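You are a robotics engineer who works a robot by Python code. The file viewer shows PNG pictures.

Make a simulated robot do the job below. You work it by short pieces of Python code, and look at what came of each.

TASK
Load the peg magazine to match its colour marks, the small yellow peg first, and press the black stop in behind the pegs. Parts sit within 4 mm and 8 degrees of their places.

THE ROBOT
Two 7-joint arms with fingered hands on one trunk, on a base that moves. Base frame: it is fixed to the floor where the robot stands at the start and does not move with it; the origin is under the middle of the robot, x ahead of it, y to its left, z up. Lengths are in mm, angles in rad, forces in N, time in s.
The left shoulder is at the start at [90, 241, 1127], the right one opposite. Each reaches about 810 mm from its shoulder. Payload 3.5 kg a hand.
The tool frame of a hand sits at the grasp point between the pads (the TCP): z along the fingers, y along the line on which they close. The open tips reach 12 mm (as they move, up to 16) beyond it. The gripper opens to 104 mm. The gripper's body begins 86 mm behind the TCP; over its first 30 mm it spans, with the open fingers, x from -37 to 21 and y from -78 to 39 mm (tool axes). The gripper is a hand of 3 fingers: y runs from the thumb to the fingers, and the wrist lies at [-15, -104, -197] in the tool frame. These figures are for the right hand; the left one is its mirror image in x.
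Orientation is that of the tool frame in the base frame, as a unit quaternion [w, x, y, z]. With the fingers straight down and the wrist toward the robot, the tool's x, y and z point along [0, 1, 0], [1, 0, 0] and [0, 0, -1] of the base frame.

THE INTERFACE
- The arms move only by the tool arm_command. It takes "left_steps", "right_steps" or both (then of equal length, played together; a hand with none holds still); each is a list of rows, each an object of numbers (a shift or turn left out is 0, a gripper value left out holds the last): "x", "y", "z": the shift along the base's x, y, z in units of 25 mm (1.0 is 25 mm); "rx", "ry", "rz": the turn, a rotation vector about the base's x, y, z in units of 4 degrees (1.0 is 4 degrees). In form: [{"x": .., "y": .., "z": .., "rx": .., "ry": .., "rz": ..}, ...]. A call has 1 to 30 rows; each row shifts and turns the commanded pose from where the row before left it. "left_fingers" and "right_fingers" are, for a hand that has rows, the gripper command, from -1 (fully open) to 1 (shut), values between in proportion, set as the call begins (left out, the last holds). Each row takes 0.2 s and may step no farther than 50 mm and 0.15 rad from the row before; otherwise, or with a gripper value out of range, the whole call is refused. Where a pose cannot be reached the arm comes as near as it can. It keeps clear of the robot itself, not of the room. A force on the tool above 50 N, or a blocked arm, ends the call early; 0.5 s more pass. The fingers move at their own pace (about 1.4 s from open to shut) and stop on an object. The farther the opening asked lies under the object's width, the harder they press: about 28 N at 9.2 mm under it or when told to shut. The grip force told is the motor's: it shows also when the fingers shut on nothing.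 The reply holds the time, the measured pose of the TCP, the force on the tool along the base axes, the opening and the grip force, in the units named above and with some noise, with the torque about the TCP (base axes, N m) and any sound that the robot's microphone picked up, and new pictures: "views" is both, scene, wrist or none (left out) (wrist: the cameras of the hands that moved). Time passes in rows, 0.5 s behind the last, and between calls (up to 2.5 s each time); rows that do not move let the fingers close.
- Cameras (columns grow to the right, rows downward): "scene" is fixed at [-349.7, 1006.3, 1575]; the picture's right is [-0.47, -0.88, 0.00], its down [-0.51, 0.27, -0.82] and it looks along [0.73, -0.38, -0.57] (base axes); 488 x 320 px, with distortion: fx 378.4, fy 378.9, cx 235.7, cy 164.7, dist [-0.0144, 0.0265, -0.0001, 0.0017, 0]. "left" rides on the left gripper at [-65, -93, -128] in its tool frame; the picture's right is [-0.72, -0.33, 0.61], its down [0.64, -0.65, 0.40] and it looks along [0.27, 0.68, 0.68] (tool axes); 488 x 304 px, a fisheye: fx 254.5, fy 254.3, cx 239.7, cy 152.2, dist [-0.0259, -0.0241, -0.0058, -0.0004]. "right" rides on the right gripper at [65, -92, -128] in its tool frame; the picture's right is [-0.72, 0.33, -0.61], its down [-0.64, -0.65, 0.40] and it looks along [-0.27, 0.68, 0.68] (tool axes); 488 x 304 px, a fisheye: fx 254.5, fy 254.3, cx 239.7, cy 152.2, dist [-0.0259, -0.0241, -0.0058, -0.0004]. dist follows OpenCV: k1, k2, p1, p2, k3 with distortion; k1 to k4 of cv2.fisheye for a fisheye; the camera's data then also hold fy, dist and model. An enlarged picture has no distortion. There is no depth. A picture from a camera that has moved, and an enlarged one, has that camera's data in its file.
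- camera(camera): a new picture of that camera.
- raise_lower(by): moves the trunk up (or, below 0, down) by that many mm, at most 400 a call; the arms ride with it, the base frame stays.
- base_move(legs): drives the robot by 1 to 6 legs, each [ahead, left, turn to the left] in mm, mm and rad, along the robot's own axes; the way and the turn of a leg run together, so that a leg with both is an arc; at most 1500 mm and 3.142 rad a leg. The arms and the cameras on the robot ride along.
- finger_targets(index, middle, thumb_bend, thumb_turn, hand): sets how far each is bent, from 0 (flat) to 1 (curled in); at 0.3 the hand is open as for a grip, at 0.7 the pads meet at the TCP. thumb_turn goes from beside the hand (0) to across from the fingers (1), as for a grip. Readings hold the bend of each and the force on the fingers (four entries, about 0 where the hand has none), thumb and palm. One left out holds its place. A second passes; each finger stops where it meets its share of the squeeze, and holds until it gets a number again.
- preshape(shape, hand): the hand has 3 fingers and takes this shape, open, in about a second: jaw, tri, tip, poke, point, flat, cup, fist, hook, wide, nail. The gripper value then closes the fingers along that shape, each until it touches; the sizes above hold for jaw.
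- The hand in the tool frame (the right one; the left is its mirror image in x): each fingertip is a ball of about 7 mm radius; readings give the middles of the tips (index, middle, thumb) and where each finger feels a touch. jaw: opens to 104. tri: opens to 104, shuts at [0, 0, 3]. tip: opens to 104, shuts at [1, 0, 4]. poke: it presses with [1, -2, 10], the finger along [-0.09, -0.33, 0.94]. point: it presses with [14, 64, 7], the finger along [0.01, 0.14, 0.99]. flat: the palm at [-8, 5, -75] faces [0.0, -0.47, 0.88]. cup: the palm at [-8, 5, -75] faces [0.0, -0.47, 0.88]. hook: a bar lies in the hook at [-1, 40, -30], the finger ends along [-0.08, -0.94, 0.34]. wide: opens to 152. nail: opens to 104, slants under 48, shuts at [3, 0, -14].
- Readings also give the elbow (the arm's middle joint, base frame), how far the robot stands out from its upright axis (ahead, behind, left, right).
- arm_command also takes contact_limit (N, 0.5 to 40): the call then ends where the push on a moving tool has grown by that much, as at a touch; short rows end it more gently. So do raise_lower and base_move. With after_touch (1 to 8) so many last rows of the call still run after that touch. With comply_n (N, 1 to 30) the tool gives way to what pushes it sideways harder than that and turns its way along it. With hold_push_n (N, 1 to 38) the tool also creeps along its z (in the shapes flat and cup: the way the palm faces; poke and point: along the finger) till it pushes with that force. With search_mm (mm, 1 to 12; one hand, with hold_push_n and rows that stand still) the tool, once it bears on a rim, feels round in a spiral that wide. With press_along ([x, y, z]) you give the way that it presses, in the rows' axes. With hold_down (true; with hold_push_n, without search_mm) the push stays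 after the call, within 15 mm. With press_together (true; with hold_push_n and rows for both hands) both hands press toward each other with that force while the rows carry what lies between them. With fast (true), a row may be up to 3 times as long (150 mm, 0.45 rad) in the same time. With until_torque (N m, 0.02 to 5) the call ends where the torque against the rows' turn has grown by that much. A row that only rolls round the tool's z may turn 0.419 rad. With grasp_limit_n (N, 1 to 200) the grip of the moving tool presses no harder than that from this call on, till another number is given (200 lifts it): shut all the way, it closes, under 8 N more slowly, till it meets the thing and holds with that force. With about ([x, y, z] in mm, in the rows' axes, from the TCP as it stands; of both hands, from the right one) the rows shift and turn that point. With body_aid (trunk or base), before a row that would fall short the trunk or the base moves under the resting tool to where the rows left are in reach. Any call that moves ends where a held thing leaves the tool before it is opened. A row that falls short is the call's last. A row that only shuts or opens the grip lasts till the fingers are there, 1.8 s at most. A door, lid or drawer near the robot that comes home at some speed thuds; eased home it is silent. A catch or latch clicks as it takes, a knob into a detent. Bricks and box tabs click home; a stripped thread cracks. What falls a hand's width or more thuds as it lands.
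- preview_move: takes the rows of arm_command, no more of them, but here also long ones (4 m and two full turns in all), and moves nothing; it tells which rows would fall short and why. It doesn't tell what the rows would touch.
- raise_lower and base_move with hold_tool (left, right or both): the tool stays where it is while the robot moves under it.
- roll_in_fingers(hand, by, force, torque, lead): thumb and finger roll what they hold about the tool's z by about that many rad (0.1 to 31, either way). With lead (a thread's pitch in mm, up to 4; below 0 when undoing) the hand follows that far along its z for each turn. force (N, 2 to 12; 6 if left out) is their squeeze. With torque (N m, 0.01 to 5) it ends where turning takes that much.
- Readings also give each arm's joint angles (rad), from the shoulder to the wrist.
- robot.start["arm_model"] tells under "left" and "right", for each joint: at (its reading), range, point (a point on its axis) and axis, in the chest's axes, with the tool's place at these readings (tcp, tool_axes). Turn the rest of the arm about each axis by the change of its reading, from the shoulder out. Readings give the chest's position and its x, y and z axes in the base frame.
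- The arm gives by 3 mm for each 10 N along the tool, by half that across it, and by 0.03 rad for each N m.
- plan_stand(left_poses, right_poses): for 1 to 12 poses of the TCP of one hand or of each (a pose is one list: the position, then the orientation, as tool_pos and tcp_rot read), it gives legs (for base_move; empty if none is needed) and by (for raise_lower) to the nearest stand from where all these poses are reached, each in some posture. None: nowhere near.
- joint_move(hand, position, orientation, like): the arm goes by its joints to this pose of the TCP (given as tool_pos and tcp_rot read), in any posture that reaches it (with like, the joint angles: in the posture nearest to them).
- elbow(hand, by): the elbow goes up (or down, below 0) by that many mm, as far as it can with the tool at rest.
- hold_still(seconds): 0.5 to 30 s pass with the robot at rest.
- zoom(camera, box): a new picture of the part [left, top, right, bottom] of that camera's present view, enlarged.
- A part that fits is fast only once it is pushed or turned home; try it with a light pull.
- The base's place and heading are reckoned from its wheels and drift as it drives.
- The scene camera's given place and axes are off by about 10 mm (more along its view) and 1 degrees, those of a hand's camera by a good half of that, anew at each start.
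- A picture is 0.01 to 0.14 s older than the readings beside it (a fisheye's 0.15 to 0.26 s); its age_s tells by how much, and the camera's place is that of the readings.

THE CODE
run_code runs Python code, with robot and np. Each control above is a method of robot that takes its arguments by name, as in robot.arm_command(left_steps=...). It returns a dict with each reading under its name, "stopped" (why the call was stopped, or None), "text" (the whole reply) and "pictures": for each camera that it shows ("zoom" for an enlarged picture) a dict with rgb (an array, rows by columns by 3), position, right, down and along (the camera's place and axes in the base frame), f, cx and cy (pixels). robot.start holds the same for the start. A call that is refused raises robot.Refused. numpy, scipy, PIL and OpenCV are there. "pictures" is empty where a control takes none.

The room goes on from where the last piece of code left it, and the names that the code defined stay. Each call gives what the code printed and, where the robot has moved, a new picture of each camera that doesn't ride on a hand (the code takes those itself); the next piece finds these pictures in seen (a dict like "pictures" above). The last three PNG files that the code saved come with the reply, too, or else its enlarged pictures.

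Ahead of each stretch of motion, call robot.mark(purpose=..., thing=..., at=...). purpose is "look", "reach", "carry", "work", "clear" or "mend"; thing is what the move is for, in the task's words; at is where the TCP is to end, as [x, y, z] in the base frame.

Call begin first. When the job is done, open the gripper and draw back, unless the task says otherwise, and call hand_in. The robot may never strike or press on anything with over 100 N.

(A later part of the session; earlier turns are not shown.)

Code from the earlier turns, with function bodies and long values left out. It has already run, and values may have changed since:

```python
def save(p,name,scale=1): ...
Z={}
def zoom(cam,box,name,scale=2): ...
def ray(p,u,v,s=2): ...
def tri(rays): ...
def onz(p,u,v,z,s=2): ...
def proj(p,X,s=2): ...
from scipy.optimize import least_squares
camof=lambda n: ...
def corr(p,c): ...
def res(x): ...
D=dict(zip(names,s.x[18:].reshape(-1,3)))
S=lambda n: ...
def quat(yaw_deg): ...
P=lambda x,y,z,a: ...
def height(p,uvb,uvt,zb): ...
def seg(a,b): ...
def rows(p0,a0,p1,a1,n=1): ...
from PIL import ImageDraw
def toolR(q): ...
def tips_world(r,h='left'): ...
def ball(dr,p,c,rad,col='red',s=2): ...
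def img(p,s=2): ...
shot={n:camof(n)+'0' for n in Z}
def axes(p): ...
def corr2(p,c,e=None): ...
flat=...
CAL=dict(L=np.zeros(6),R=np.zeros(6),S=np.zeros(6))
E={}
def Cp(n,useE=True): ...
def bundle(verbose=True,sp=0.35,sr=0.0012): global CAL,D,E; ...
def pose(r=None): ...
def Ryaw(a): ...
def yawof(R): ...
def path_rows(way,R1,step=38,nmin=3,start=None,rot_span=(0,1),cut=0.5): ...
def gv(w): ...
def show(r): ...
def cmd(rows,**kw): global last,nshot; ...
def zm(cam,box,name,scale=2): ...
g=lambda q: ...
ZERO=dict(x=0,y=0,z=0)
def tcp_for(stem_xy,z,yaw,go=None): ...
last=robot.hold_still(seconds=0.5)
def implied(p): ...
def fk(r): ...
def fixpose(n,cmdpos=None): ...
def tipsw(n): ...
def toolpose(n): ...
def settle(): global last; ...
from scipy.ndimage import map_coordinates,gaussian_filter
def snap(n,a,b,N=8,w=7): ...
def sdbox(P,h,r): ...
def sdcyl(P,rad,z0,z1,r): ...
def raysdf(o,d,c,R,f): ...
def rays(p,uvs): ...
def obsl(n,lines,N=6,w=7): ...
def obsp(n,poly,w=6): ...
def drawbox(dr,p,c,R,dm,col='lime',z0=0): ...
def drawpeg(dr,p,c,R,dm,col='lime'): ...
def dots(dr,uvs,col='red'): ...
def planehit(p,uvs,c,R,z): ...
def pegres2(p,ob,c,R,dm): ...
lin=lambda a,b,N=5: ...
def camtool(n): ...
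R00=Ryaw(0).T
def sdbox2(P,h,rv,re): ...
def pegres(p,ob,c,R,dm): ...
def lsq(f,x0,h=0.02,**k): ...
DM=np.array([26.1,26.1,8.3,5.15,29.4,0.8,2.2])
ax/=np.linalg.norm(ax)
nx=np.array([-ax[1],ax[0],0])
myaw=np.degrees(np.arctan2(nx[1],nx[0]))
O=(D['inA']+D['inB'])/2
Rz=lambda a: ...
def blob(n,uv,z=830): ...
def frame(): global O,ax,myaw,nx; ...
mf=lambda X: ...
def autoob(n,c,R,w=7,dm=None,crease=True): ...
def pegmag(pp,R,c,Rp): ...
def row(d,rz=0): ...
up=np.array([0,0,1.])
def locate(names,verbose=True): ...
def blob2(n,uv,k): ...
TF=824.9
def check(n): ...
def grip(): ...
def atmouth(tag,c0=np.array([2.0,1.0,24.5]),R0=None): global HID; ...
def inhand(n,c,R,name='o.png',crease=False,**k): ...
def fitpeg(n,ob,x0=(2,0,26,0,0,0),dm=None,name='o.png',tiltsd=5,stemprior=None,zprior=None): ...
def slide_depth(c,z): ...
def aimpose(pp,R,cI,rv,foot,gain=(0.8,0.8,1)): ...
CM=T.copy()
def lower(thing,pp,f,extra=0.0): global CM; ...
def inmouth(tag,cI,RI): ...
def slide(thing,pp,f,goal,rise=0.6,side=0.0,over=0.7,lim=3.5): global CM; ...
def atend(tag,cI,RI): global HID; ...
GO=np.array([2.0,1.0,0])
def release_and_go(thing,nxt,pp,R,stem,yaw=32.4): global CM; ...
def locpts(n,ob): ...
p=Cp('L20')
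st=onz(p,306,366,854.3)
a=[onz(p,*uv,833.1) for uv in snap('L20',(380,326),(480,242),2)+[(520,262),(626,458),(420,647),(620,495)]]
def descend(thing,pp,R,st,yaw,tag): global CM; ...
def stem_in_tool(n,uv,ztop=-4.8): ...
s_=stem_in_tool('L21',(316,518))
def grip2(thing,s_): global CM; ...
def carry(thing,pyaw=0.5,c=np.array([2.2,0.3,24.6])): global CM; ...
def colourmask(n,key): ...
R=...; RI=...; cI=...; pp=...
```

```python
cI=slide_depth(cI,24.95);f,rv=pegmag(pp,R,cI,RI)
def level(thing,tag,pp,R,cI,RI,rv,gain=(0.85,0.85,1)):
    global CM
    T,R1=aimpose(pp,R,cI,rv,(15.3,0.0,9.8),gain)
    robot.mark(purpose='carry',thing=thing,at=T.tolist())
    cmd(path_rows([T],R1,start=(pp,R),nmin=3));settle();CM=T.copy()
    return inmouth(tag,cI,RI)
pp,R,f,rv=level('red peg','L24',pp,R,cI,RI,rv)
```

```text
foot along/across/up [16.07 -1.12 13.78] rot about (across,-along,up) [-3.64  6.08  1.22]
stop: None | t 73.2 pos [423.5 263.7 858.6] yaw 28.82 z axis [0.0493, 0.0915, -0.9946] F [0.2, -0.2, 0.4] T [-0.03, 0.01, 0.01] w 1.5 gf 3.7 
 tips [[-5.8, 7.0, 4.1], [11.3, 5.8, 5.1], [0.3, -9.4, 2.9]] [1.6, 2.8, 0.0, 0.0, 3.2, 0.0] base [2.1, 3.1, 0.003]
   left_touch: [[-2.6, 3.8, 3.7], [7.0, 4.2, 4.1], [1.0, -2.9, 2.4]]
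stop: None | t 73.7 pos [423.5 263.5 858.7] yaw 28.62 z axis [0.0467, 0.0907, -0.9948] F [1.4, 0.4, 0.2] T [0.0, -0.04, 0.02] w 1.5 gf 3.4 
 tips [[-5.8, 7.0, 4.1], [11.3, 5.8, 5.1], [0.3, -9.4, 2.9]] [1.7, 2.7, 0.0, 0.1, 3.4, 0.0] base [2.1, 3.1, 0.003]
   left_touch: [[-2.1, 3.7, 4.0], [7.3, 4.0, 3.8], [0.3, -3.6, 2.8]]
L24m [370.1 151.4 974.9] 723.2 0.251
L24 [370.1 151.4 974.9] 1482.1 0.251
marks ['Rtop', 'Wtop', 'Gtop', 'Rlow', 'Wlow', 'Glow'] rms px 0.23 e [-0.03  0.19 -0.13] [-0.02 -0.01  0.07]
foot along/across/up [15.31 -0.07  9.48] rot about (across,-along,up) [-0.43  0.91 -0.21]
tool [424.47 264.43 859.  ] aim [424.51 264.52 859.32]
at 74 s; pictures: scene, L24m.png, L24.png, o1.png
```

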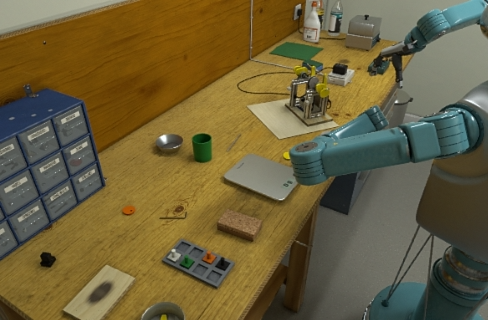

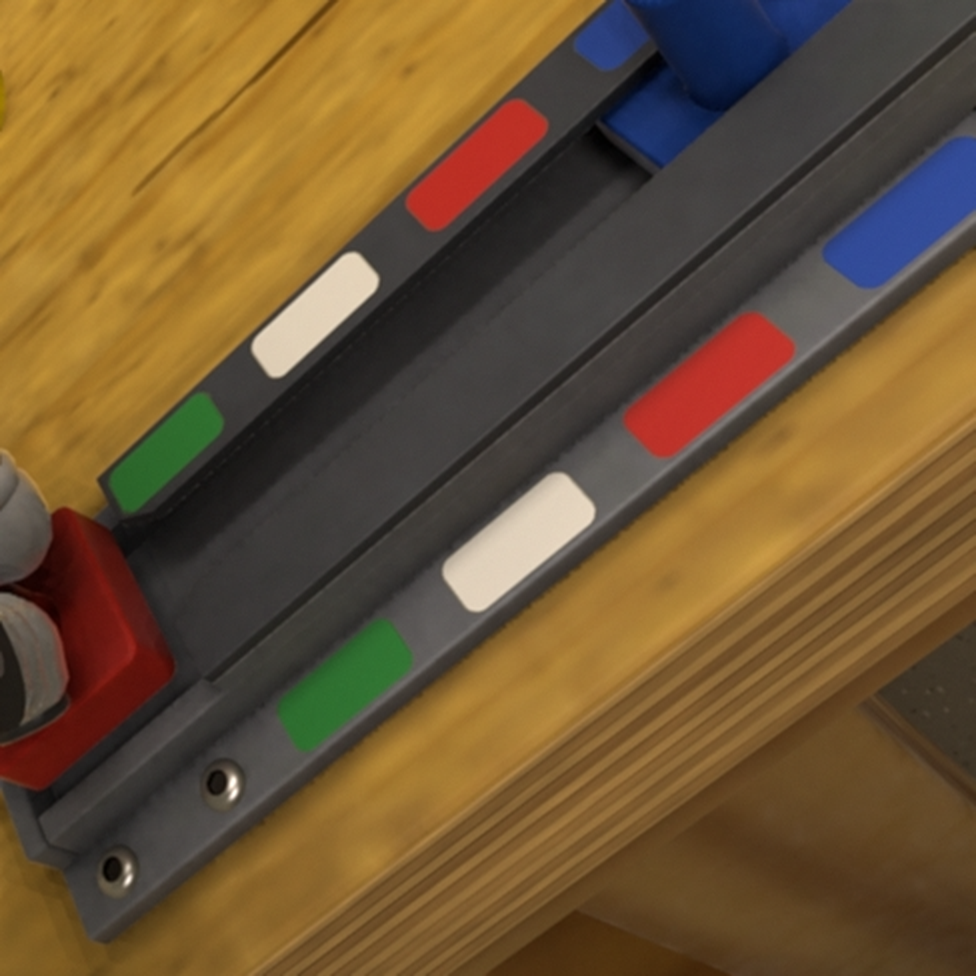

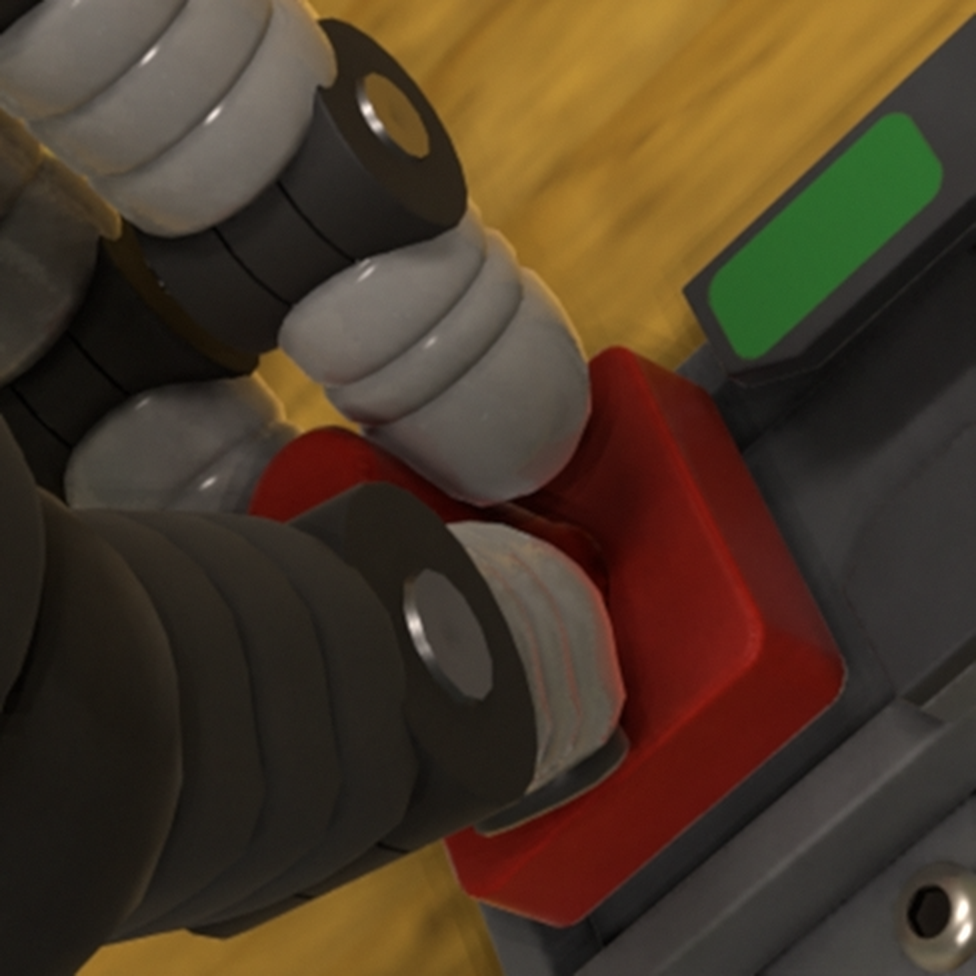

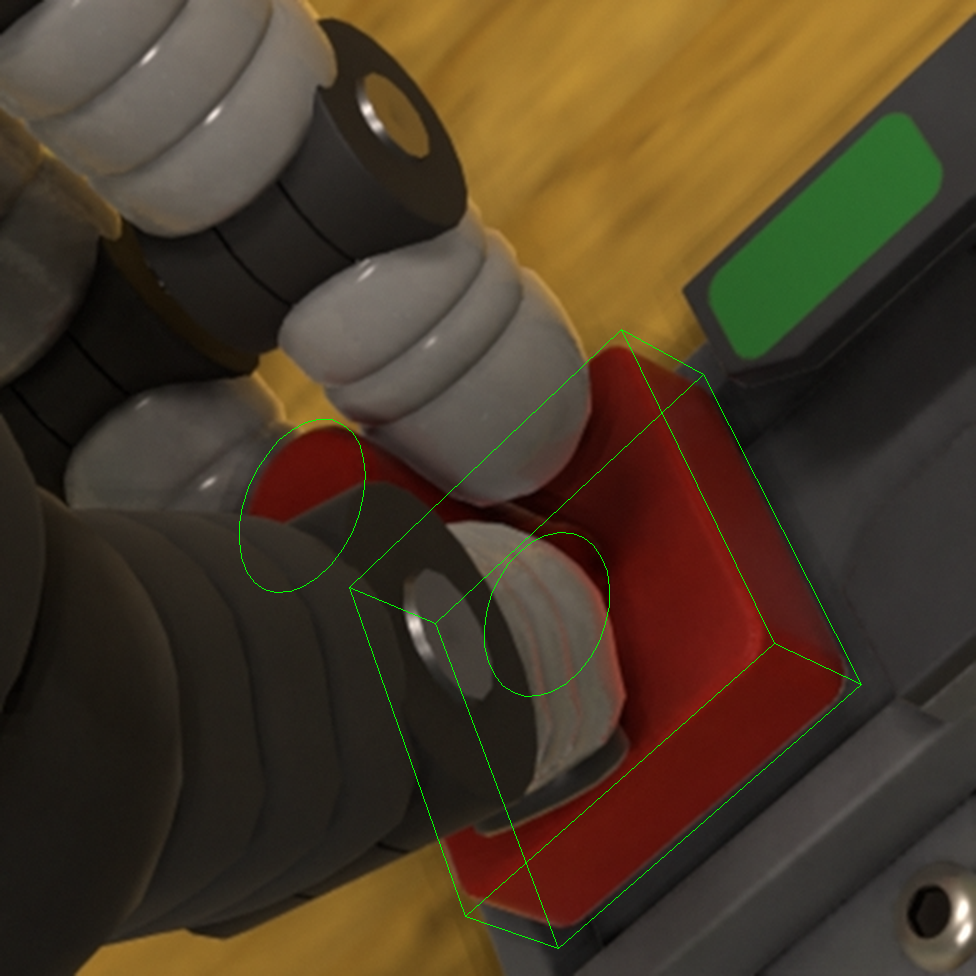

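```python
lower('red peg',pp,f)
pp,R,f,rv=inmouth('L25',cI,RI)
if last['stopped'] is None and f[2]<1.0 and np.linalg.norm(last['left_mean force'])<2.5:
    slide('red peg',pp,f,93.4,rise=0.4,side=float(np.clip(-0.2-f[1],-0.4,0.4)))
    pp,R,f=atend('L26',cI,RI)
```

```text
stop: None | t 75.6 pos [424.2 264.2 849.5] yaw 28.62 z axis [0.0467, 0.0907, -0.9948] F [0.1, -0.9, 0.1] T [0.01, -0.02, -0.02] w 1.7 gf 3.5 
 tips [[-6.0, 6.9, 2.3], [10.8, 6.1, 3.5], [-0.2, -10.3, 3.5]] [3.0, 4.3, 0.0, 0.0, 3.6, 0.0] base [2.1, 3.1, 0.003]
   left_touch: [[-1.8, 4.1, 4.1], [7.3, 3.0, 4.5], [1.7, -3.9, 3.8]]
stop: None | t 76.1 pos [424.2 264.4 849.4] yaw 28.62 z axis [0.0467, 0.0907, -0.9948] F [-0.1, -0.9, -0.1] T [0.0, 0.02, -0.04] w 1.7 gf 3.3 
 tips [[-6.0, 6.9, 2.3], [10.8, 6.1, 3.5], [-0.2, -10.3, 3.5]] [3.1, 4.4, 0.0, 0.0, 3.6, 0.1] base [2.1, 3.1, 0.003]
   left_touch: [[-2.1, 4.3, 2.4], [7.1, 2.8, 4.1], [0.9, -3.2, 3.3]]
mean [-0.11, -0.25, 0.41]
L25m [368.1 150.1 965.8] 723.2 0.252
L25 [368.1 150.1 965.8] 1482.1 0.252
marks ['Rtop', 'Wtop', 'Gtop', 'Rlow', 'Wlow', 'Glow'] rms px 0.51 e [0.54 0.96 0.04] [-0.01 -0.02  0.07]
foot along/across/up [14.76  0.57  0.38] rot about (across,-along,up) [-0.38  0.77 -0.2 ]
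tool [424.7  265.18 849.9 ] aim [424.61 264.52 849.52]
stop: stopped in row 4 (left hand): the force on the tool changed by as much as was asked; the commanded pose now lies on the row's line, as far along as the tool got | t 77.8 pos [431.5 254.2 850.4] yaw 28.62 z axis [0.0484, 0.0896, -0.9948] F [-0.7, -0.4, 1.2] T [-0.02, 0.02, -0.01] w 0.5 gf 4.3 
 tips [[-6.6, 7.8, 4.3], [10.8, 6.1, 3.5], [-0.2, -10.3, 3.5]] [3.9, 3.8, 0.1, 0.0, 6.2, 0.0] base [2.1, 3.1, 0.003]
   left_touch: [[-2.0, 4.5, 3.2], [6.7, 3.0, 3.7], [-0.1, -7.3, 5.8]]
stop: None | t 78.3 pos [431.5 254.5 850.1] yaw 28.62 z axis [0.0467, 0.0907, -0.9948] F [0.1, -1.4, 0.8] T [0.0, 0.0, -0.01] w 2.7 gf 3.5 
 tips [[-6.6, 7.8, 4.3], [10.8, 6.1, 3.5], [-0.2, -10.3, 3.5]] [3.5, 3.4, 0.1, 0.0, 3.7, 0.0] base [2.1, 3.1, 0.003]
   left_touch: [[-1.0, 3.7, 3.3], [5.8, 2.6, 4.5], [1.3, -4.8, 5.1]]
mean along/across/up 0.5061703364504339 -0.44021766263708073 1.26
L26 [376.  140.5 967.4] 1482.1 0.234
L26m [376.  140.5 967.4] 606.0 0.234
marks ['Rlow', 'Wlow', 'Glow'] rms px 0.48 e [-0.66  0.09 -0.32] [ 0.02  0.04 -0.04]
foot along/across/up [27.37  0.22  1.16] rot about (across,-along,up) [-0.48  0.89 -0.15]
tool [430.86 254.23 850.68] aim [464.87 196.76 850.3 ]
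at 78 s; pictures: scene, o1.png, L26.png, L26m.png
```

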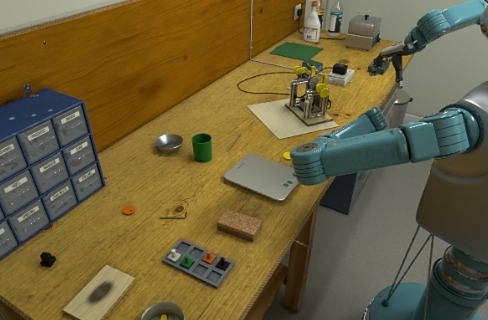

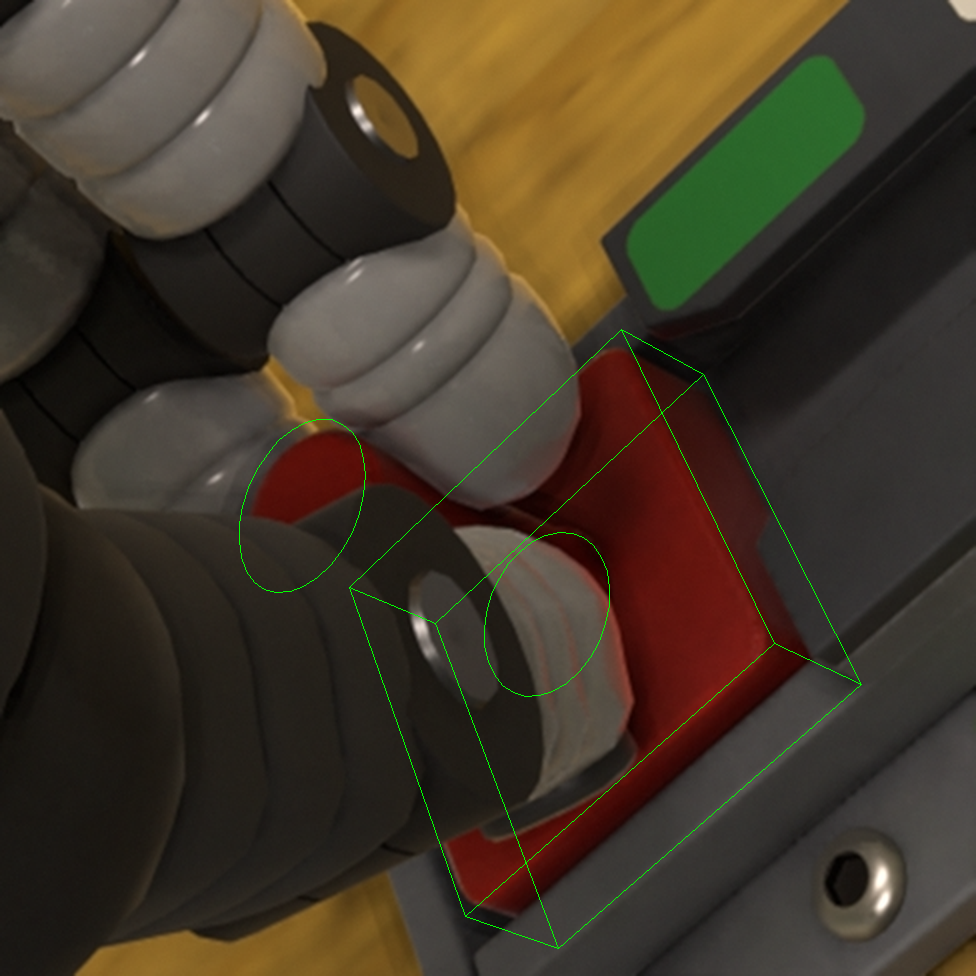

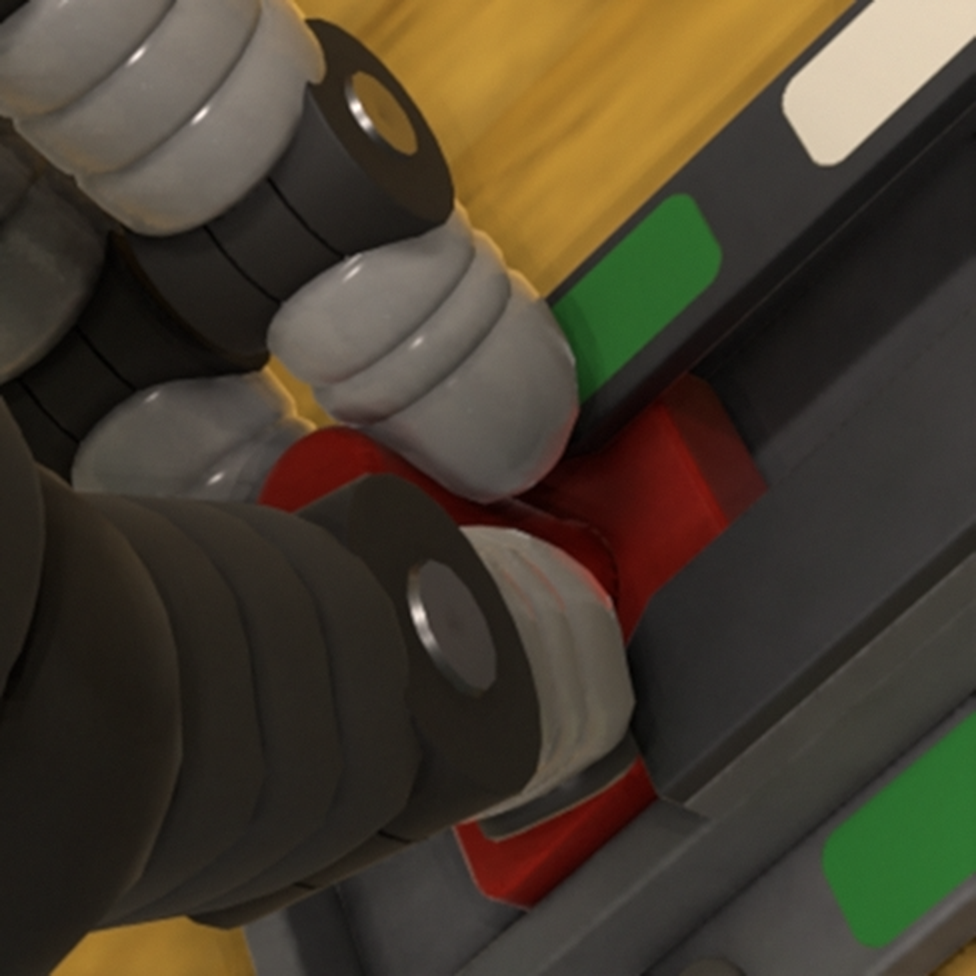

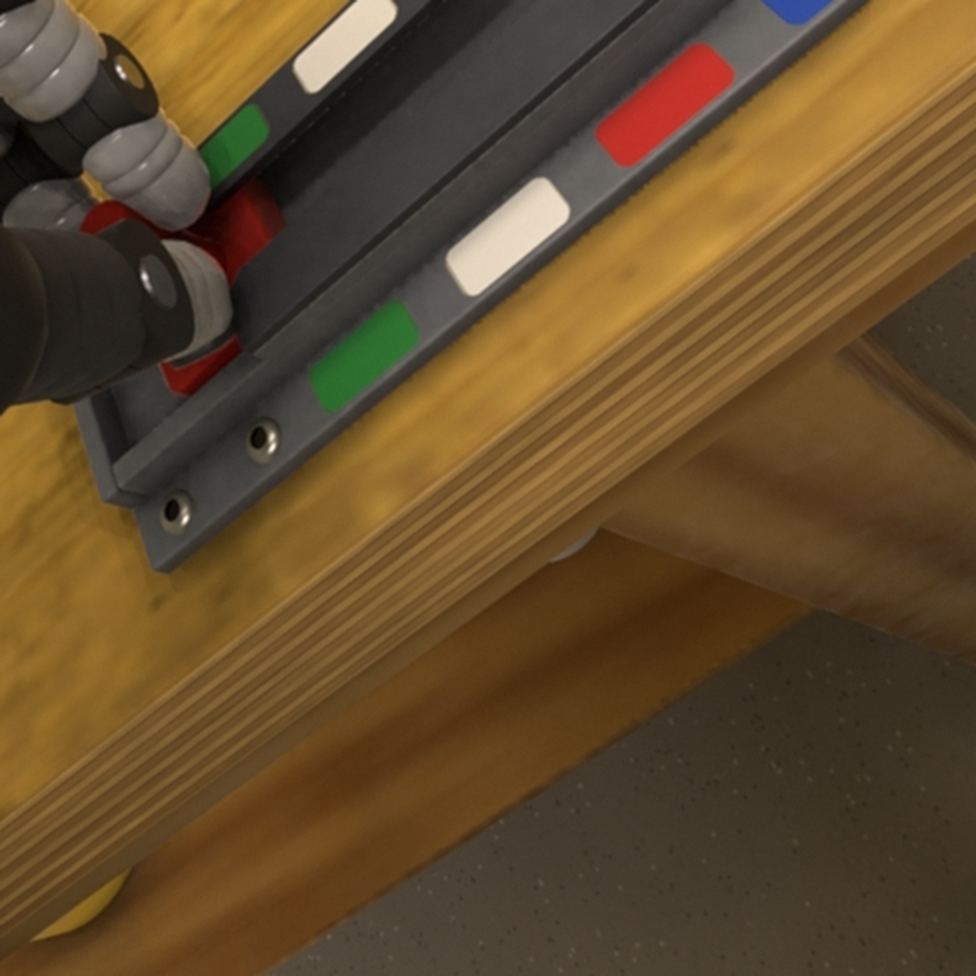

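```python
p=Cp('L26');e=[mf(onz(p,*uv,O[2]+8.6)) for uv in[(675,412),(723,518)]];e2=[mf(onz(p,*uv,O[2]+8.6)) for uv in[(458,835),(477,880)]];print(e,e2)
al=(np.mean([x[0] for x in e])+np.mean([x[0] for x in e2]))/2;print(al)
R1=Ryaw(myaw-0.5);GZ=27.0
T=O+ax*al+nx*0.1+up*GZ-R1@GO;print(T-pp)
robot.mark(purpose='mend',thing='red peg',at=T.tolist())
cmd(path_rows([T],R1,start=(pp,R),nmin=3),left_fingers=gv(14));CM=T.copy()
cmd([ZERO]*4,left_fingers=1,grasp_limit_n=5);settle()
cI=np.array([2.2,1.0,GZ]);RI=R00
pp,R,f=atend('L27',cI,RI)
```

```text
[array([40.8 ,  5.97,  8.6 ]), array([40.47, -2.65,  8.6 ])] [array([15.1 , -7.09,  8.6 ]), array([ 15.25, -10.51,   8.6 ])]
27.906205782538187
[-0.07  0.29  1.02]
stop: None | t 79.5 pos [430.  254.2 850.8] yaw 30.16 z axis [0.0017, -0.001, -1.0] F [-0.7, -0.4, 0.6] T [0.0, 0.0, -0.01] w 12.4 gf 0.1 
 tips [[-5.5, 12.6, 4.0], [10.5, 13.9, 4.8], [-0.4, -14.8, 3.2]] [0.0, 0.0, 0.0, 0.0, 0.0, 0.0] base [2.1, 3.1, 0.003]
stop: None | t 81.2 pos [429.8 254.  851. ] yaw 30.00 z axis [0.0062, -0.0013, -1.0] F [0.3, 0.1, 0.4] T [0.02, 0.02, 0.02] w 0.6 gf 4.5 
 tips [[-6.7, 7.6, 3.4], [11.2, 7.8, 3.9], [-0.6, -9.2, 2.8]] [3.0, 1.9, 0.0, 0.0, 4.0, 0.0] base [2.1, 3.1, 0.003]
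   left_touch: [[-2.5, 5.2, 3.8], [7.3, 5.1, 3.9], [1.6, -2.9, 3.4]]
stop: None | t 81.7 pos [429.8 254.  851. ] yaw 30.00 z axis [0.0062, -0.0013, -1.0] F [-0.2, -0.7, 0.9] T [-0.02, 0.01, -0.01] w 0.9 gf 4.7 
 tips [[-6.7, 7.6, 3.4], [11.2, 7.8, 3.9], [-0.6, -9.2, 2.8]] [3.3, 2.6, 0.1, 0.0, 4.4, 0.0] base [2.1, 3.1, 0.003]
   left_touch: [[-2.4, 4.6, 4.1], [6.8, 5.6, 3.4], [1.2, -2.7, 3.0]]
L27 [382.7 151.3 979.1] 1482.1 0.231
L27m [382.7 151.3 979.1] 606.0 0.231
marks ['Rlow', 'Wlow', 'Glow'] rms px 0.20 e [0.5  0.27 0.08] [ 0.   -0.02  0.01]
foot along/across/up [28.17  0.39 -0.46] rot about (across,-along,up) [-0.19 -0.25 -0.69]
tool [431.12 254.29 851.24] aim [430.79 254.52 851.7 ]
at 82 s; pictures: scene, L27.png, L27m.png
```

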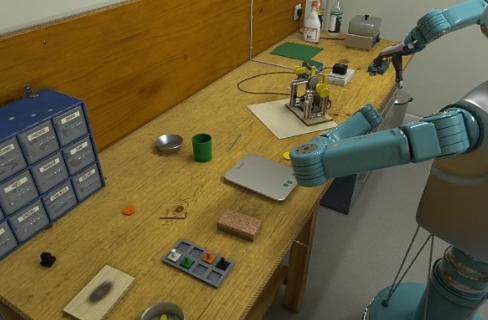

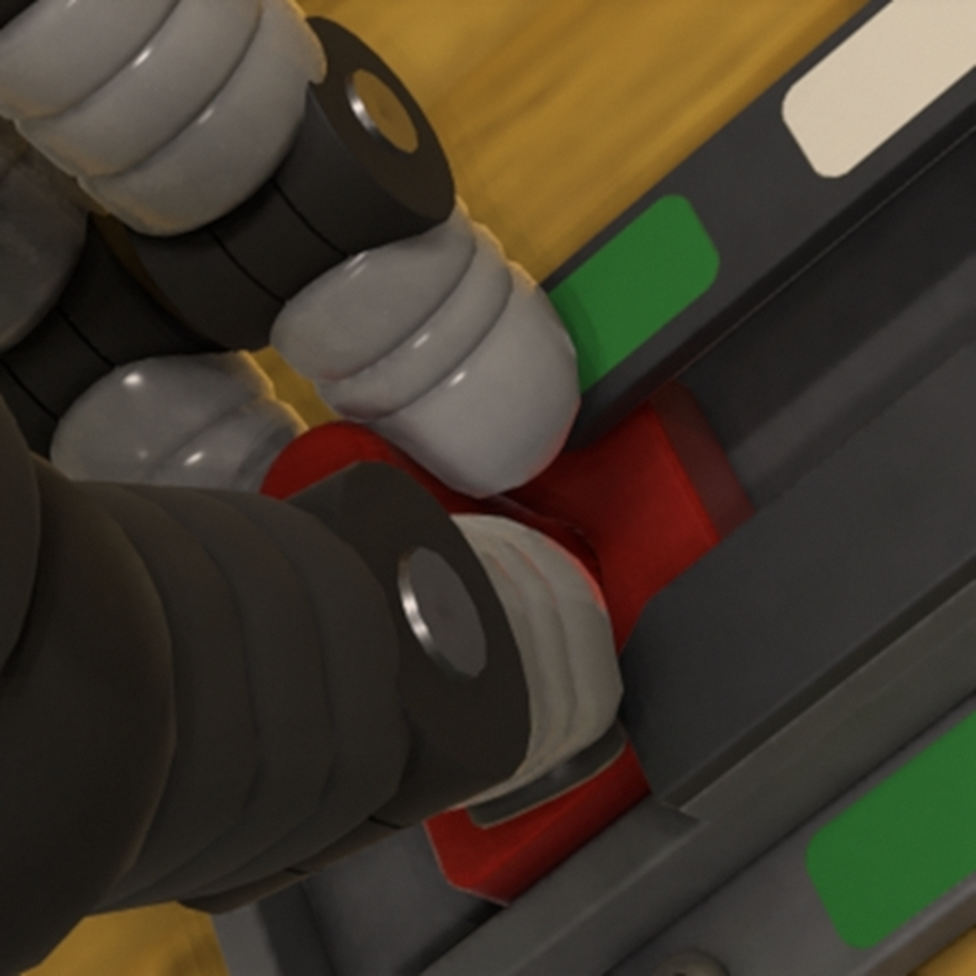

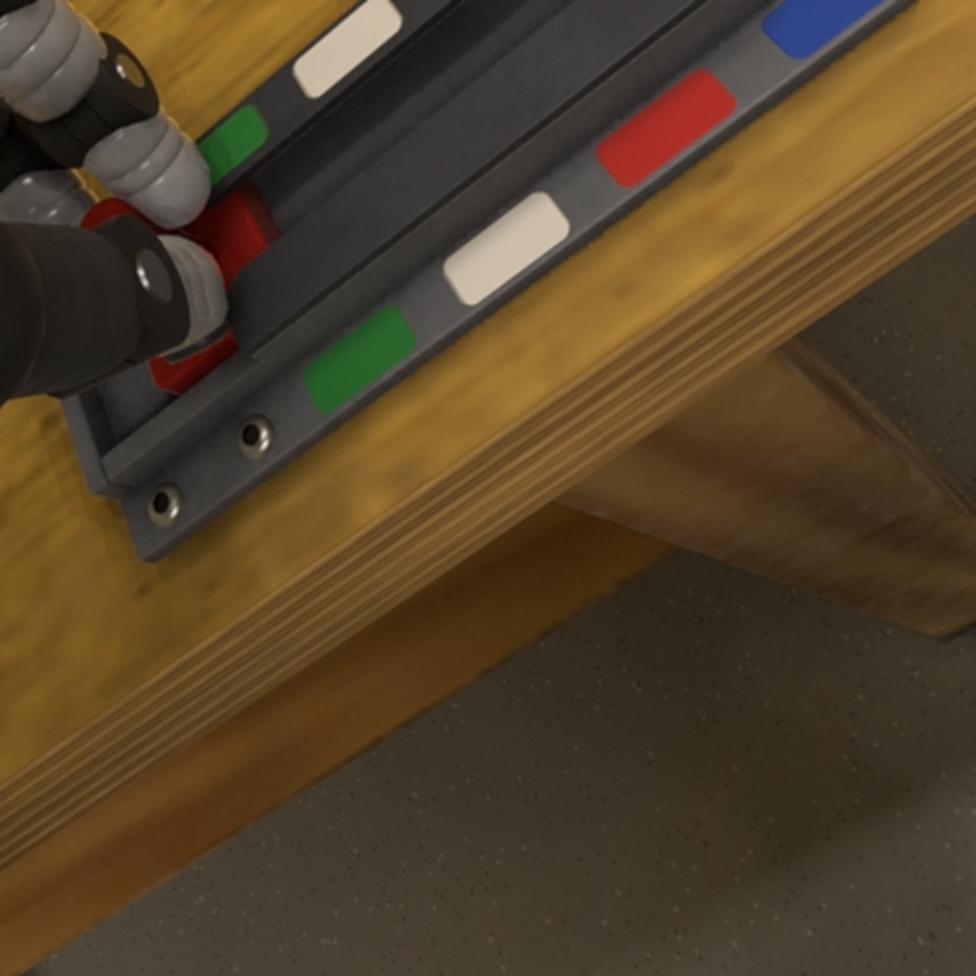

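```python
slide('red peg',pp,f,93.4,rise=0.5,side=-0.2)
pp,R,f=atend('L28',cI,RI)
```

```text
stop: None | t 85.3 pos [462.  196.7 850.1] yaw 30.10 z axis [0.0035, -0.002, -1.0] F [0.5, -0.2, 0.4] T [0.02, -0.01, 0.03] w 0.7 gf 5.0 
 tips [[-6.7, 7.6, 3.4], [11.2, 7.8, 3.9], [-0.6, -9.2, 2.8]] [3.8, 3.9, 0.1, 0.0, 4.7, 0.0] base [2.1, 3.1, 0.003]
   left_touch: [[-2.4, 5.2, 4.5], [5.9, 4.9, 3.8], [1.1, -3.3, 3.6]]
stop: None | t 85.8 pos [461.9 196.6 850.2] yaw 30.10 z axis [0.0035, -0.002, -1.0] F [-0.6, 0.1, -0.8] T [-0.03, 0.06, 0.02] w 0.7 gf 5.2 
 tips [[-6.7, 7.6, 3.4], [11.2, 7.8, 3.9], [-0.1, -8.2, 3.1]] [3.7, 3.8, 0.0, 0.1, 4.8, 0.0] base [2.1, 3.1, 0.003]
   left_touch: [[-2.3, 5.1, 4.6], [5.8, 5.4, 3.9], [0.5, -3.1, 2.5]]
mean along/across/up -0.006203378434384964 -0.1475178568716337 0.3
L28 [414.7  95.9 979.2] 1482.1 0.236
L28m [414.7  95.9 979.2] 606.0 0.236
marks ['Ylow', 'Blow', 'Rlow', 'Wlow'] rms px 0.72 e [1.18 0.49 0.54] [ 0.01 -0.04 -0.01]
foot along/across/up [93.14 -0.08 -0.29] rot about (across,-along,up) [-0.19 -0.31 -0.62]
tool [463.87 198.18 851.41] aim [464.61 197.5  851.74]
at 86 s; pictures: scene, L28.png, L28m.png
```

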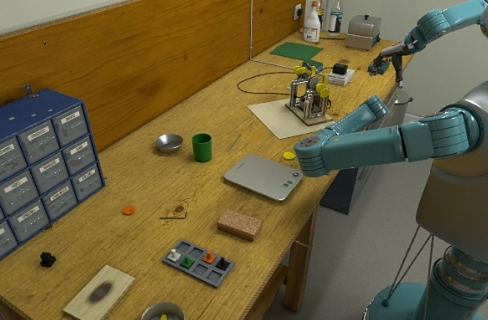

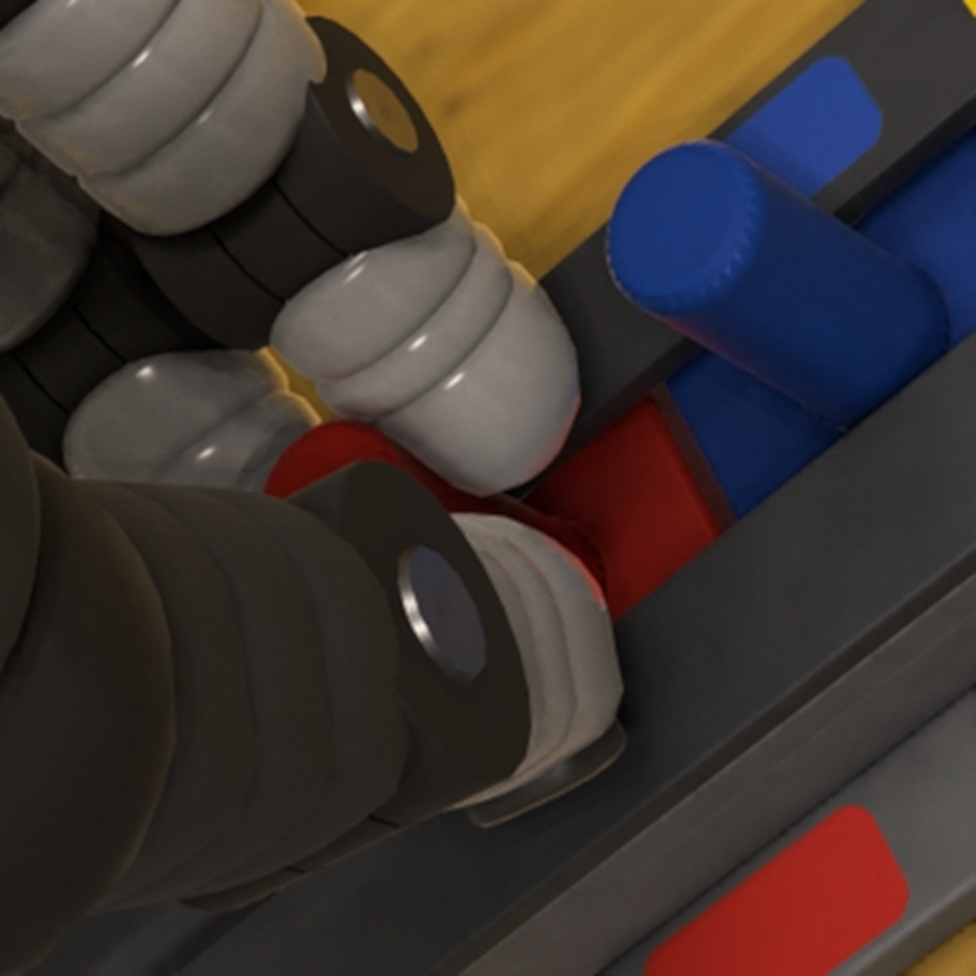

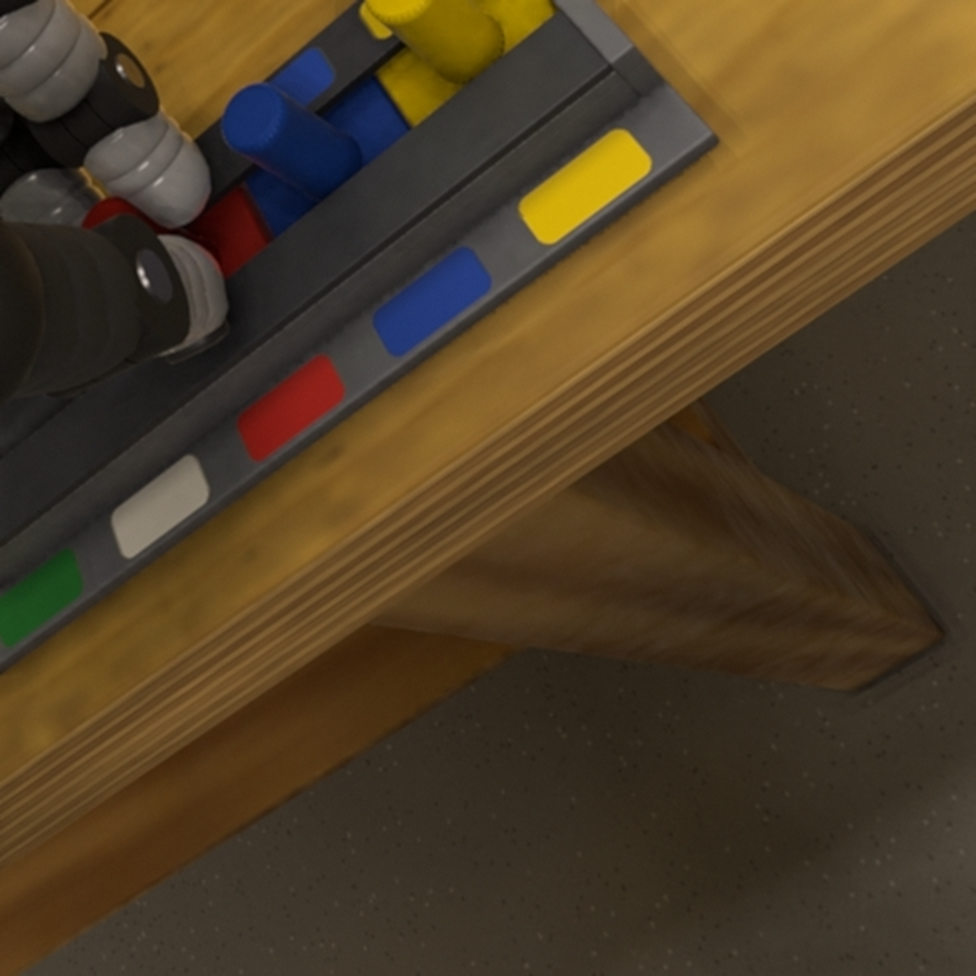

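```python
if release_and_go('red peg','white peg',pp,R,D['whitetop']):
    zm('left',[225,170,315,260],'L29');fixpose('L29',CM)
    im=img(Z['L29']);dr=ImageDraw.Draw(im);dots(dr,[proj(Cp('L29'),D[k]) for k in flat[-1]+['otop','whitetop']],'lime');im.save('L29.png')
```

```text
every row is in reach
left fingertips at the last pose, as now bent (base frame): [[305.0, 839.0, 872.0], [296.0, 853.0, 872.0], [288.0, 835.0, 873.0]]
stop: None | t 88.2 pos [463.1 197.4 879.8] yaw 30.10 z axis [0.0035, -0.002, -1.0] F [-0.1, 0.5, 0.2] T [0.02, 0.02, -0.01] w 20.0 gf 0.2 
 tips [[-5.9, 19.2, 3.5], [10.5, 18.8, 4.0], [-0.1, -19.8, 3.4]] [0.1, 0.0, 0.1, 0.0, 0.1, 0.0] base [2.1, 3.1, 0.003]
stop: None | t 92.3 pos [295.4 838.6 877.7] yaw 32.36 z axis [-0.0002, -0.0045, -1.0] F [-0.1, -0.5, 0.0] T [0.0, -0.02, -0.03] w 20.0 gf 0.0 
 tips [[-5.9, 19.2, 3.5], [10.5, 18.8, 4.0], [-0.1, -19.8, 3.4]] [0.0, 0.0, 0.0, 0.1, 0.0, 0.0] base [2.1, 3.1, 0.003]
stop: None | t 92.8 pos [295.5 838.7 877.6] yaw 32.36 z axis [-0.0002, -0.0045, -1.0] F [-0.3, -1.2, -0.3] T [-0.03, 0.02, -0.01] w 20.0 gf 0.1 
 tips [[-5.9, 19.2, 3.5], [10.5, 18.8, 4.0], [-0.1, -19.8, 3.4]] [0.0, 0.1, 0.1, 0.0, 0.0, 0.0] base [2.1, 3.1, 0.003]
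L29 [ 251.5  735.5 1004.7] 1217.7 0.248
at 93 s; pictures: scene, L29.png
```

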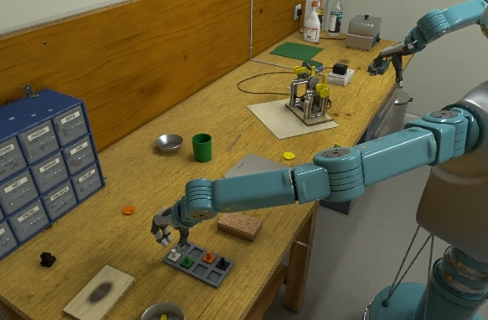

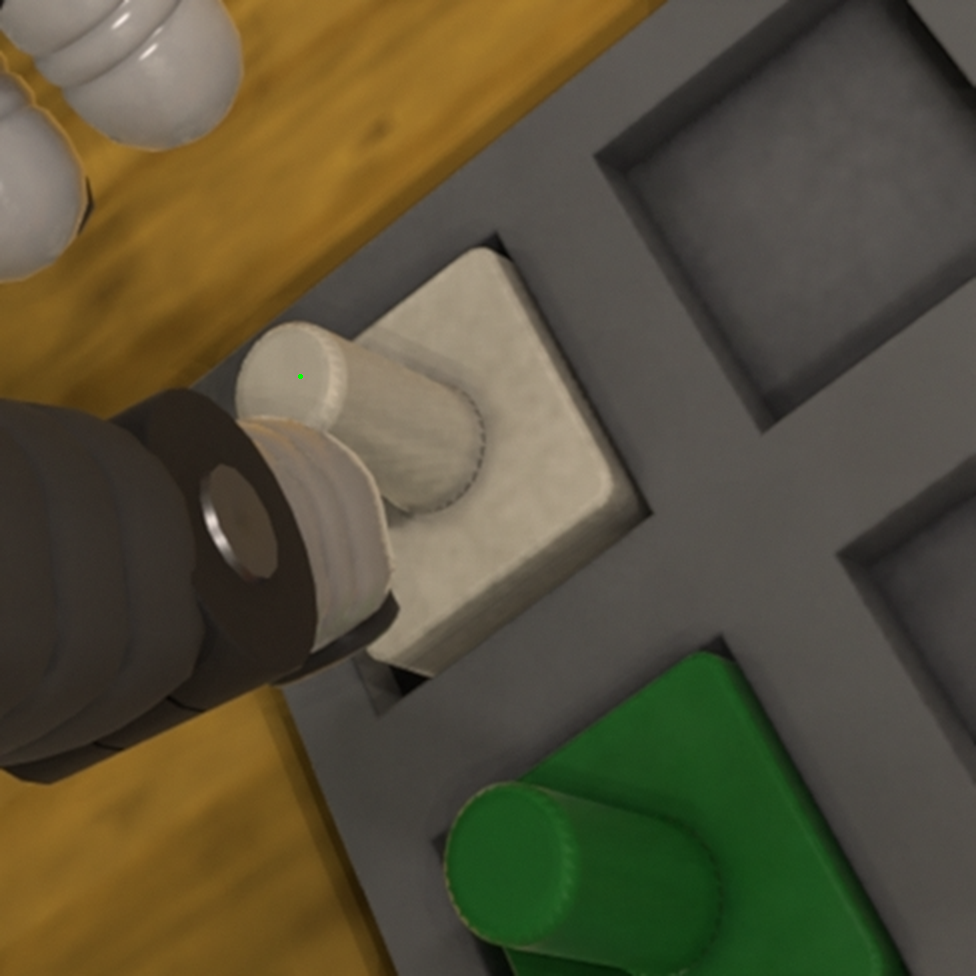

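```python
p=Cp('L12w')
for k,uv in dict(e1a=(292,295),e1b=(375,431),e2a=(412,490),w1=(311,487),g0=(346,547)).items(): D[k]=onz(p,*uv,830.9)
pp,R=locpts('L29',dict(e1a=(594,156),e1b=(764,434),e2a=(835,553),w1=(654,514),g0=(722,633)))
p=Cp('L29');st=onz(p,290,378,854.3);D['gtop']=onz(p,511,863,854.3);print(pp,st,D['gtop'])
a=[onz(p,*uv,833.1) for uv in snap('L29',(362,335),(470,252),2)+[(500,270),(610,470),(385,655),(600,505)]];print(seg(a[0],a[1]),seg(a[2],a[3]),seg(a[4],a[5]))
def check(n):
    zm('left',[205,160,285,230],n);fixpose(n,CM)
    q=camtool(n);im=img(q);dr=ImageDraw.Draw(im);drawpeg(dr,q,np.array([GO[0],GO[1],GZ]),R00,DM);im.save(n+'.png')
def descend(thing,pp,R,st,yaw,tag):
    global CM
    T=tcp_for(st[:2],TF+GZ,yaw)
    robot.mark(purpose='reach',thing=thing,at=T.tolist())
    cmd(path_rows([T+[0,0,16],T],Ryaw(yaw),step=14,start=(pp,R)));settle();CM=T.copy();check(tag)
descend('white peg',pp,R,st,32.4,'L30')
```

```text
res [ 0.09 -1.21 -2.64 -2.57  3.03  2.54 -2.23 -1.38  1.6   5.24] e [-0.22 -0.91  0.82]
[295.09 838.88 877.89] [294.42 842.92 854.3 ] [260.73 821.58 854.3 ]
(np.float64(6.2), np.float64(-58.4)) (np.float64(20.4), np.float64(-147.6)) (np.float64(22.4), np.float64(-59.3))
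stop: None | t 93.9 pos [294.1 840.9 849.7] yaw 32.36 z axis [-0.0002, -0.0045, -1.0] F [0.7, 0.3, -0.3] T [0.01, -0.01, 0.01] w 20.0 gf 0.0 
 tips [[-5.9, 19.2, 3.5], [10.5, 18.8, 4.0], [-0.1, -19.8, 3.4]] [0.1, 0.0, 0.1, 0.0, 0.1, 0.0] base [2.1, 3.1, 0.003]
stop: None | t 94.4 pos [294.  840.9 849.9] yaw 32.36 z axis [-0.0002, -0.0045, -1.0] F [0.1, -0.3, 0.2] T [0.0, 0.0, -0.04] w 20.0 gf 0.1 
 tips [[-5.9, 19.2, 3.5], [10.5, 18.8, 4.0], [-0.1, -19.8, 3.4]] [0.0, 0.0, 0.0, 0.1, 0.0, 0.1] base [2.1, 3.1, 0.003]
L30 [250.2 738.5 979.1] 1482.1 0.242
at 94 s; pictures: scene, L30.png
```

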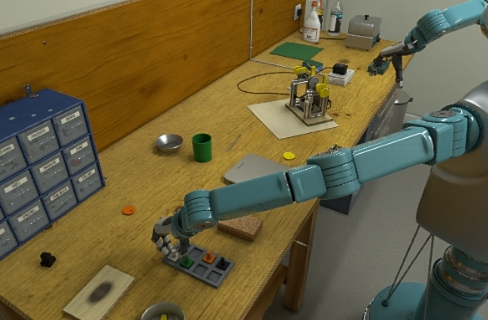

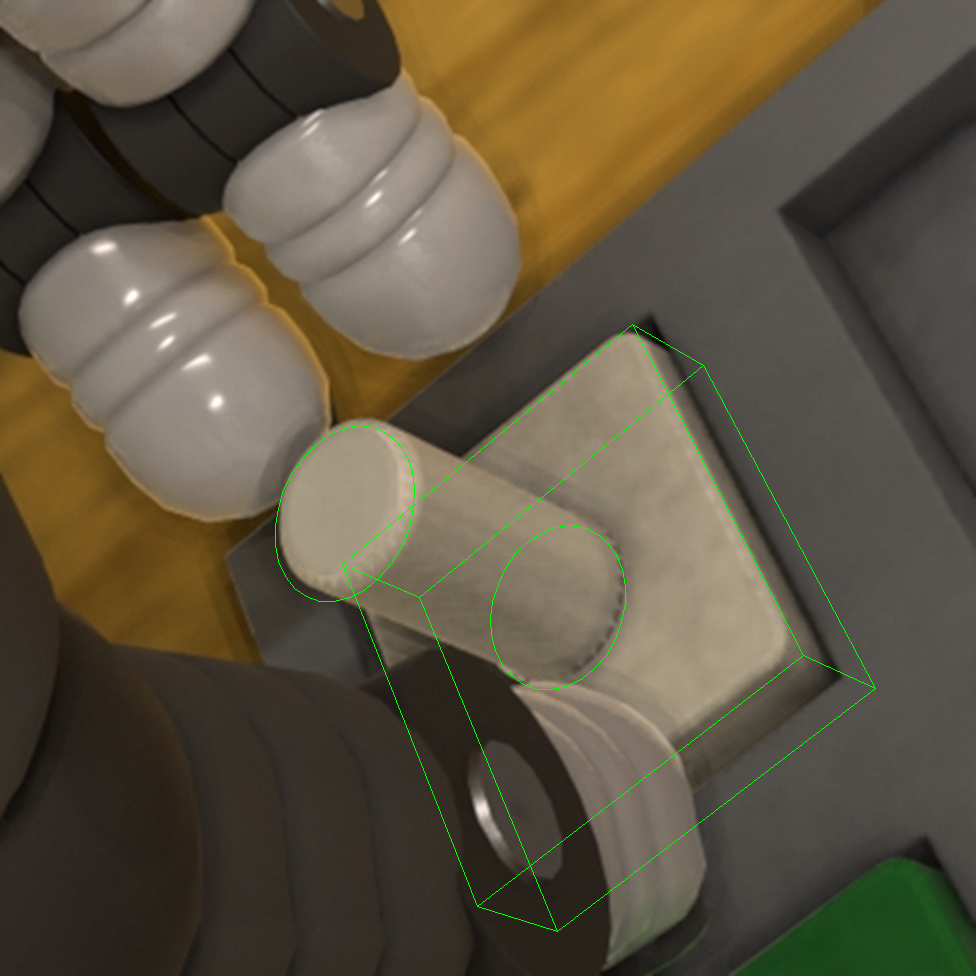

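```python
if grip2('white peg',GO.copy()):
    if carry('white peg',c=np.array([2.0,0.3,26.6])):
        pp,R,cI,RI,f,rv=atmouth('L31',np.array([2.0,0.3,26.6]))
```

```text
stop: None | t 96.6 pos [294.  840.9 850.1] yaw 32.36 z axis [-0.0002, -0.0045, -1.0] F [0.0, 0.4, 0.0] T [-0.01, -0.02, 0.02] w 0.0 gf 3.9 
 tips [[-5.7, 7.7, 4.0], [11.1, 8.3, 3.7], [0.3, -7.6, 2.9]] [1.8, 2.3, 0.1, 0.1, 3.6, 0.0] base [2.1, 3.1, 0.003]
   left_touch: [[-1.5, 5.5, 2.9], [6.8, 4.8, 4.2], [0.6, -1.6, 2.7]]
stop: None | t 97.1 pos [294.  840.9 850.1] yaw 32.36 z axis [-0.0002, -0.0045, -1.0] F [-0.4, -0.4, 0.6] T [0.01, 0.0, 0.02] w 0.0 gf 4.7 
 tips [[-5.7, 7.7, 4.0], [11.1, 8.3, 3.7], [0.3, -7.6, 2.9]] [2.4, 2.5, 0.0, 0.0, 4.2, 0.0] base [2.1, 3.1, 0.003]
   left_touch: [[-2.0, 4.9, 4.1], [6.9, 6.6, 4.4], [0.8, -1.7, 3.1]]
20 every row is in reach
left fingertips at the last pose, as now bent (base frame): [[435.0, 265.0, 861.0], [426.0, 280.0, 861.0], [418.0, 262.0, 862.0]]
stop: None | t 101.7 pos [424.9 266.3 864.6] yaw 30.25 z axis [-0.0075, -0.0049, -1.0] F [0.0, 0.1, 0.1] T [0.01, 0.0, -0.01] w 0.9 gf 5.1 
 tips [[-6.1, 6.6, 3.5], [11.1, 8.3, 3.7], [0.3, -7.6, 2.9]] [3.6, 4.5, 0.0, 0.1, 5.1, 0.1] base [2.1, 3.1, 0.003]
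   left_touch: [[-2.4, 4.5, 4.0], [7.4, 6.3, 4.6], [0.5, -2.5, 2.6]]
stop: None | t 102.2 pos [424.8 266.3 864.5] yaw 30.25 z axis [-0.0075, -0.0049, -1.0] F [0.5, -0.6, -0.5] T [-0.01, -0.01, 0.03] w 0.1 gf 4.5 
 tips [[-7.0, 8.6, 4.7], [11.1, 8.3, 3.7], [0.3, -7.6, 2.9]] [2.8, 4.2, 0.0, 0.0, 4.7, 0.0] base [2.1, 3.1, 0.003]
   left_touch: [[-1.9, 4.4, 4.5], [6.3, 6.3, 4.4], [0.8, -1.8, 2.5]]
L31 [378.5 164.4 994.8] 1482.1 0.237
L31m [378.5 164.4 994.8] 723.2 0.237
marks ['Rtop', 'Wtop', 'Gtop', 'Rlow', 'Wlow', 'Glow'] rms px 0.84 e [ 0.41  0.63 -0.65] [ 0.   -0.    0.02]
foot in tool [ 2.31  1.46 26.86] rot(fwd,left,up) [-0.5   2.42  0.37] sd [0.12 0.15 0.34 0.36 0.45 0.22] rms 0.077 stem@grip [2.52 2.43 3.88]
foot along/across/up [13.88  2.07 13.51] rot about (across,-along,up) [-0.33  2.81  0.05]
tool [425.29 267.11 865.07] aim [424.96 265.71 866.3 ]
at 102 s; pictures: scene, L31.png, L31m.png, o1.png
```

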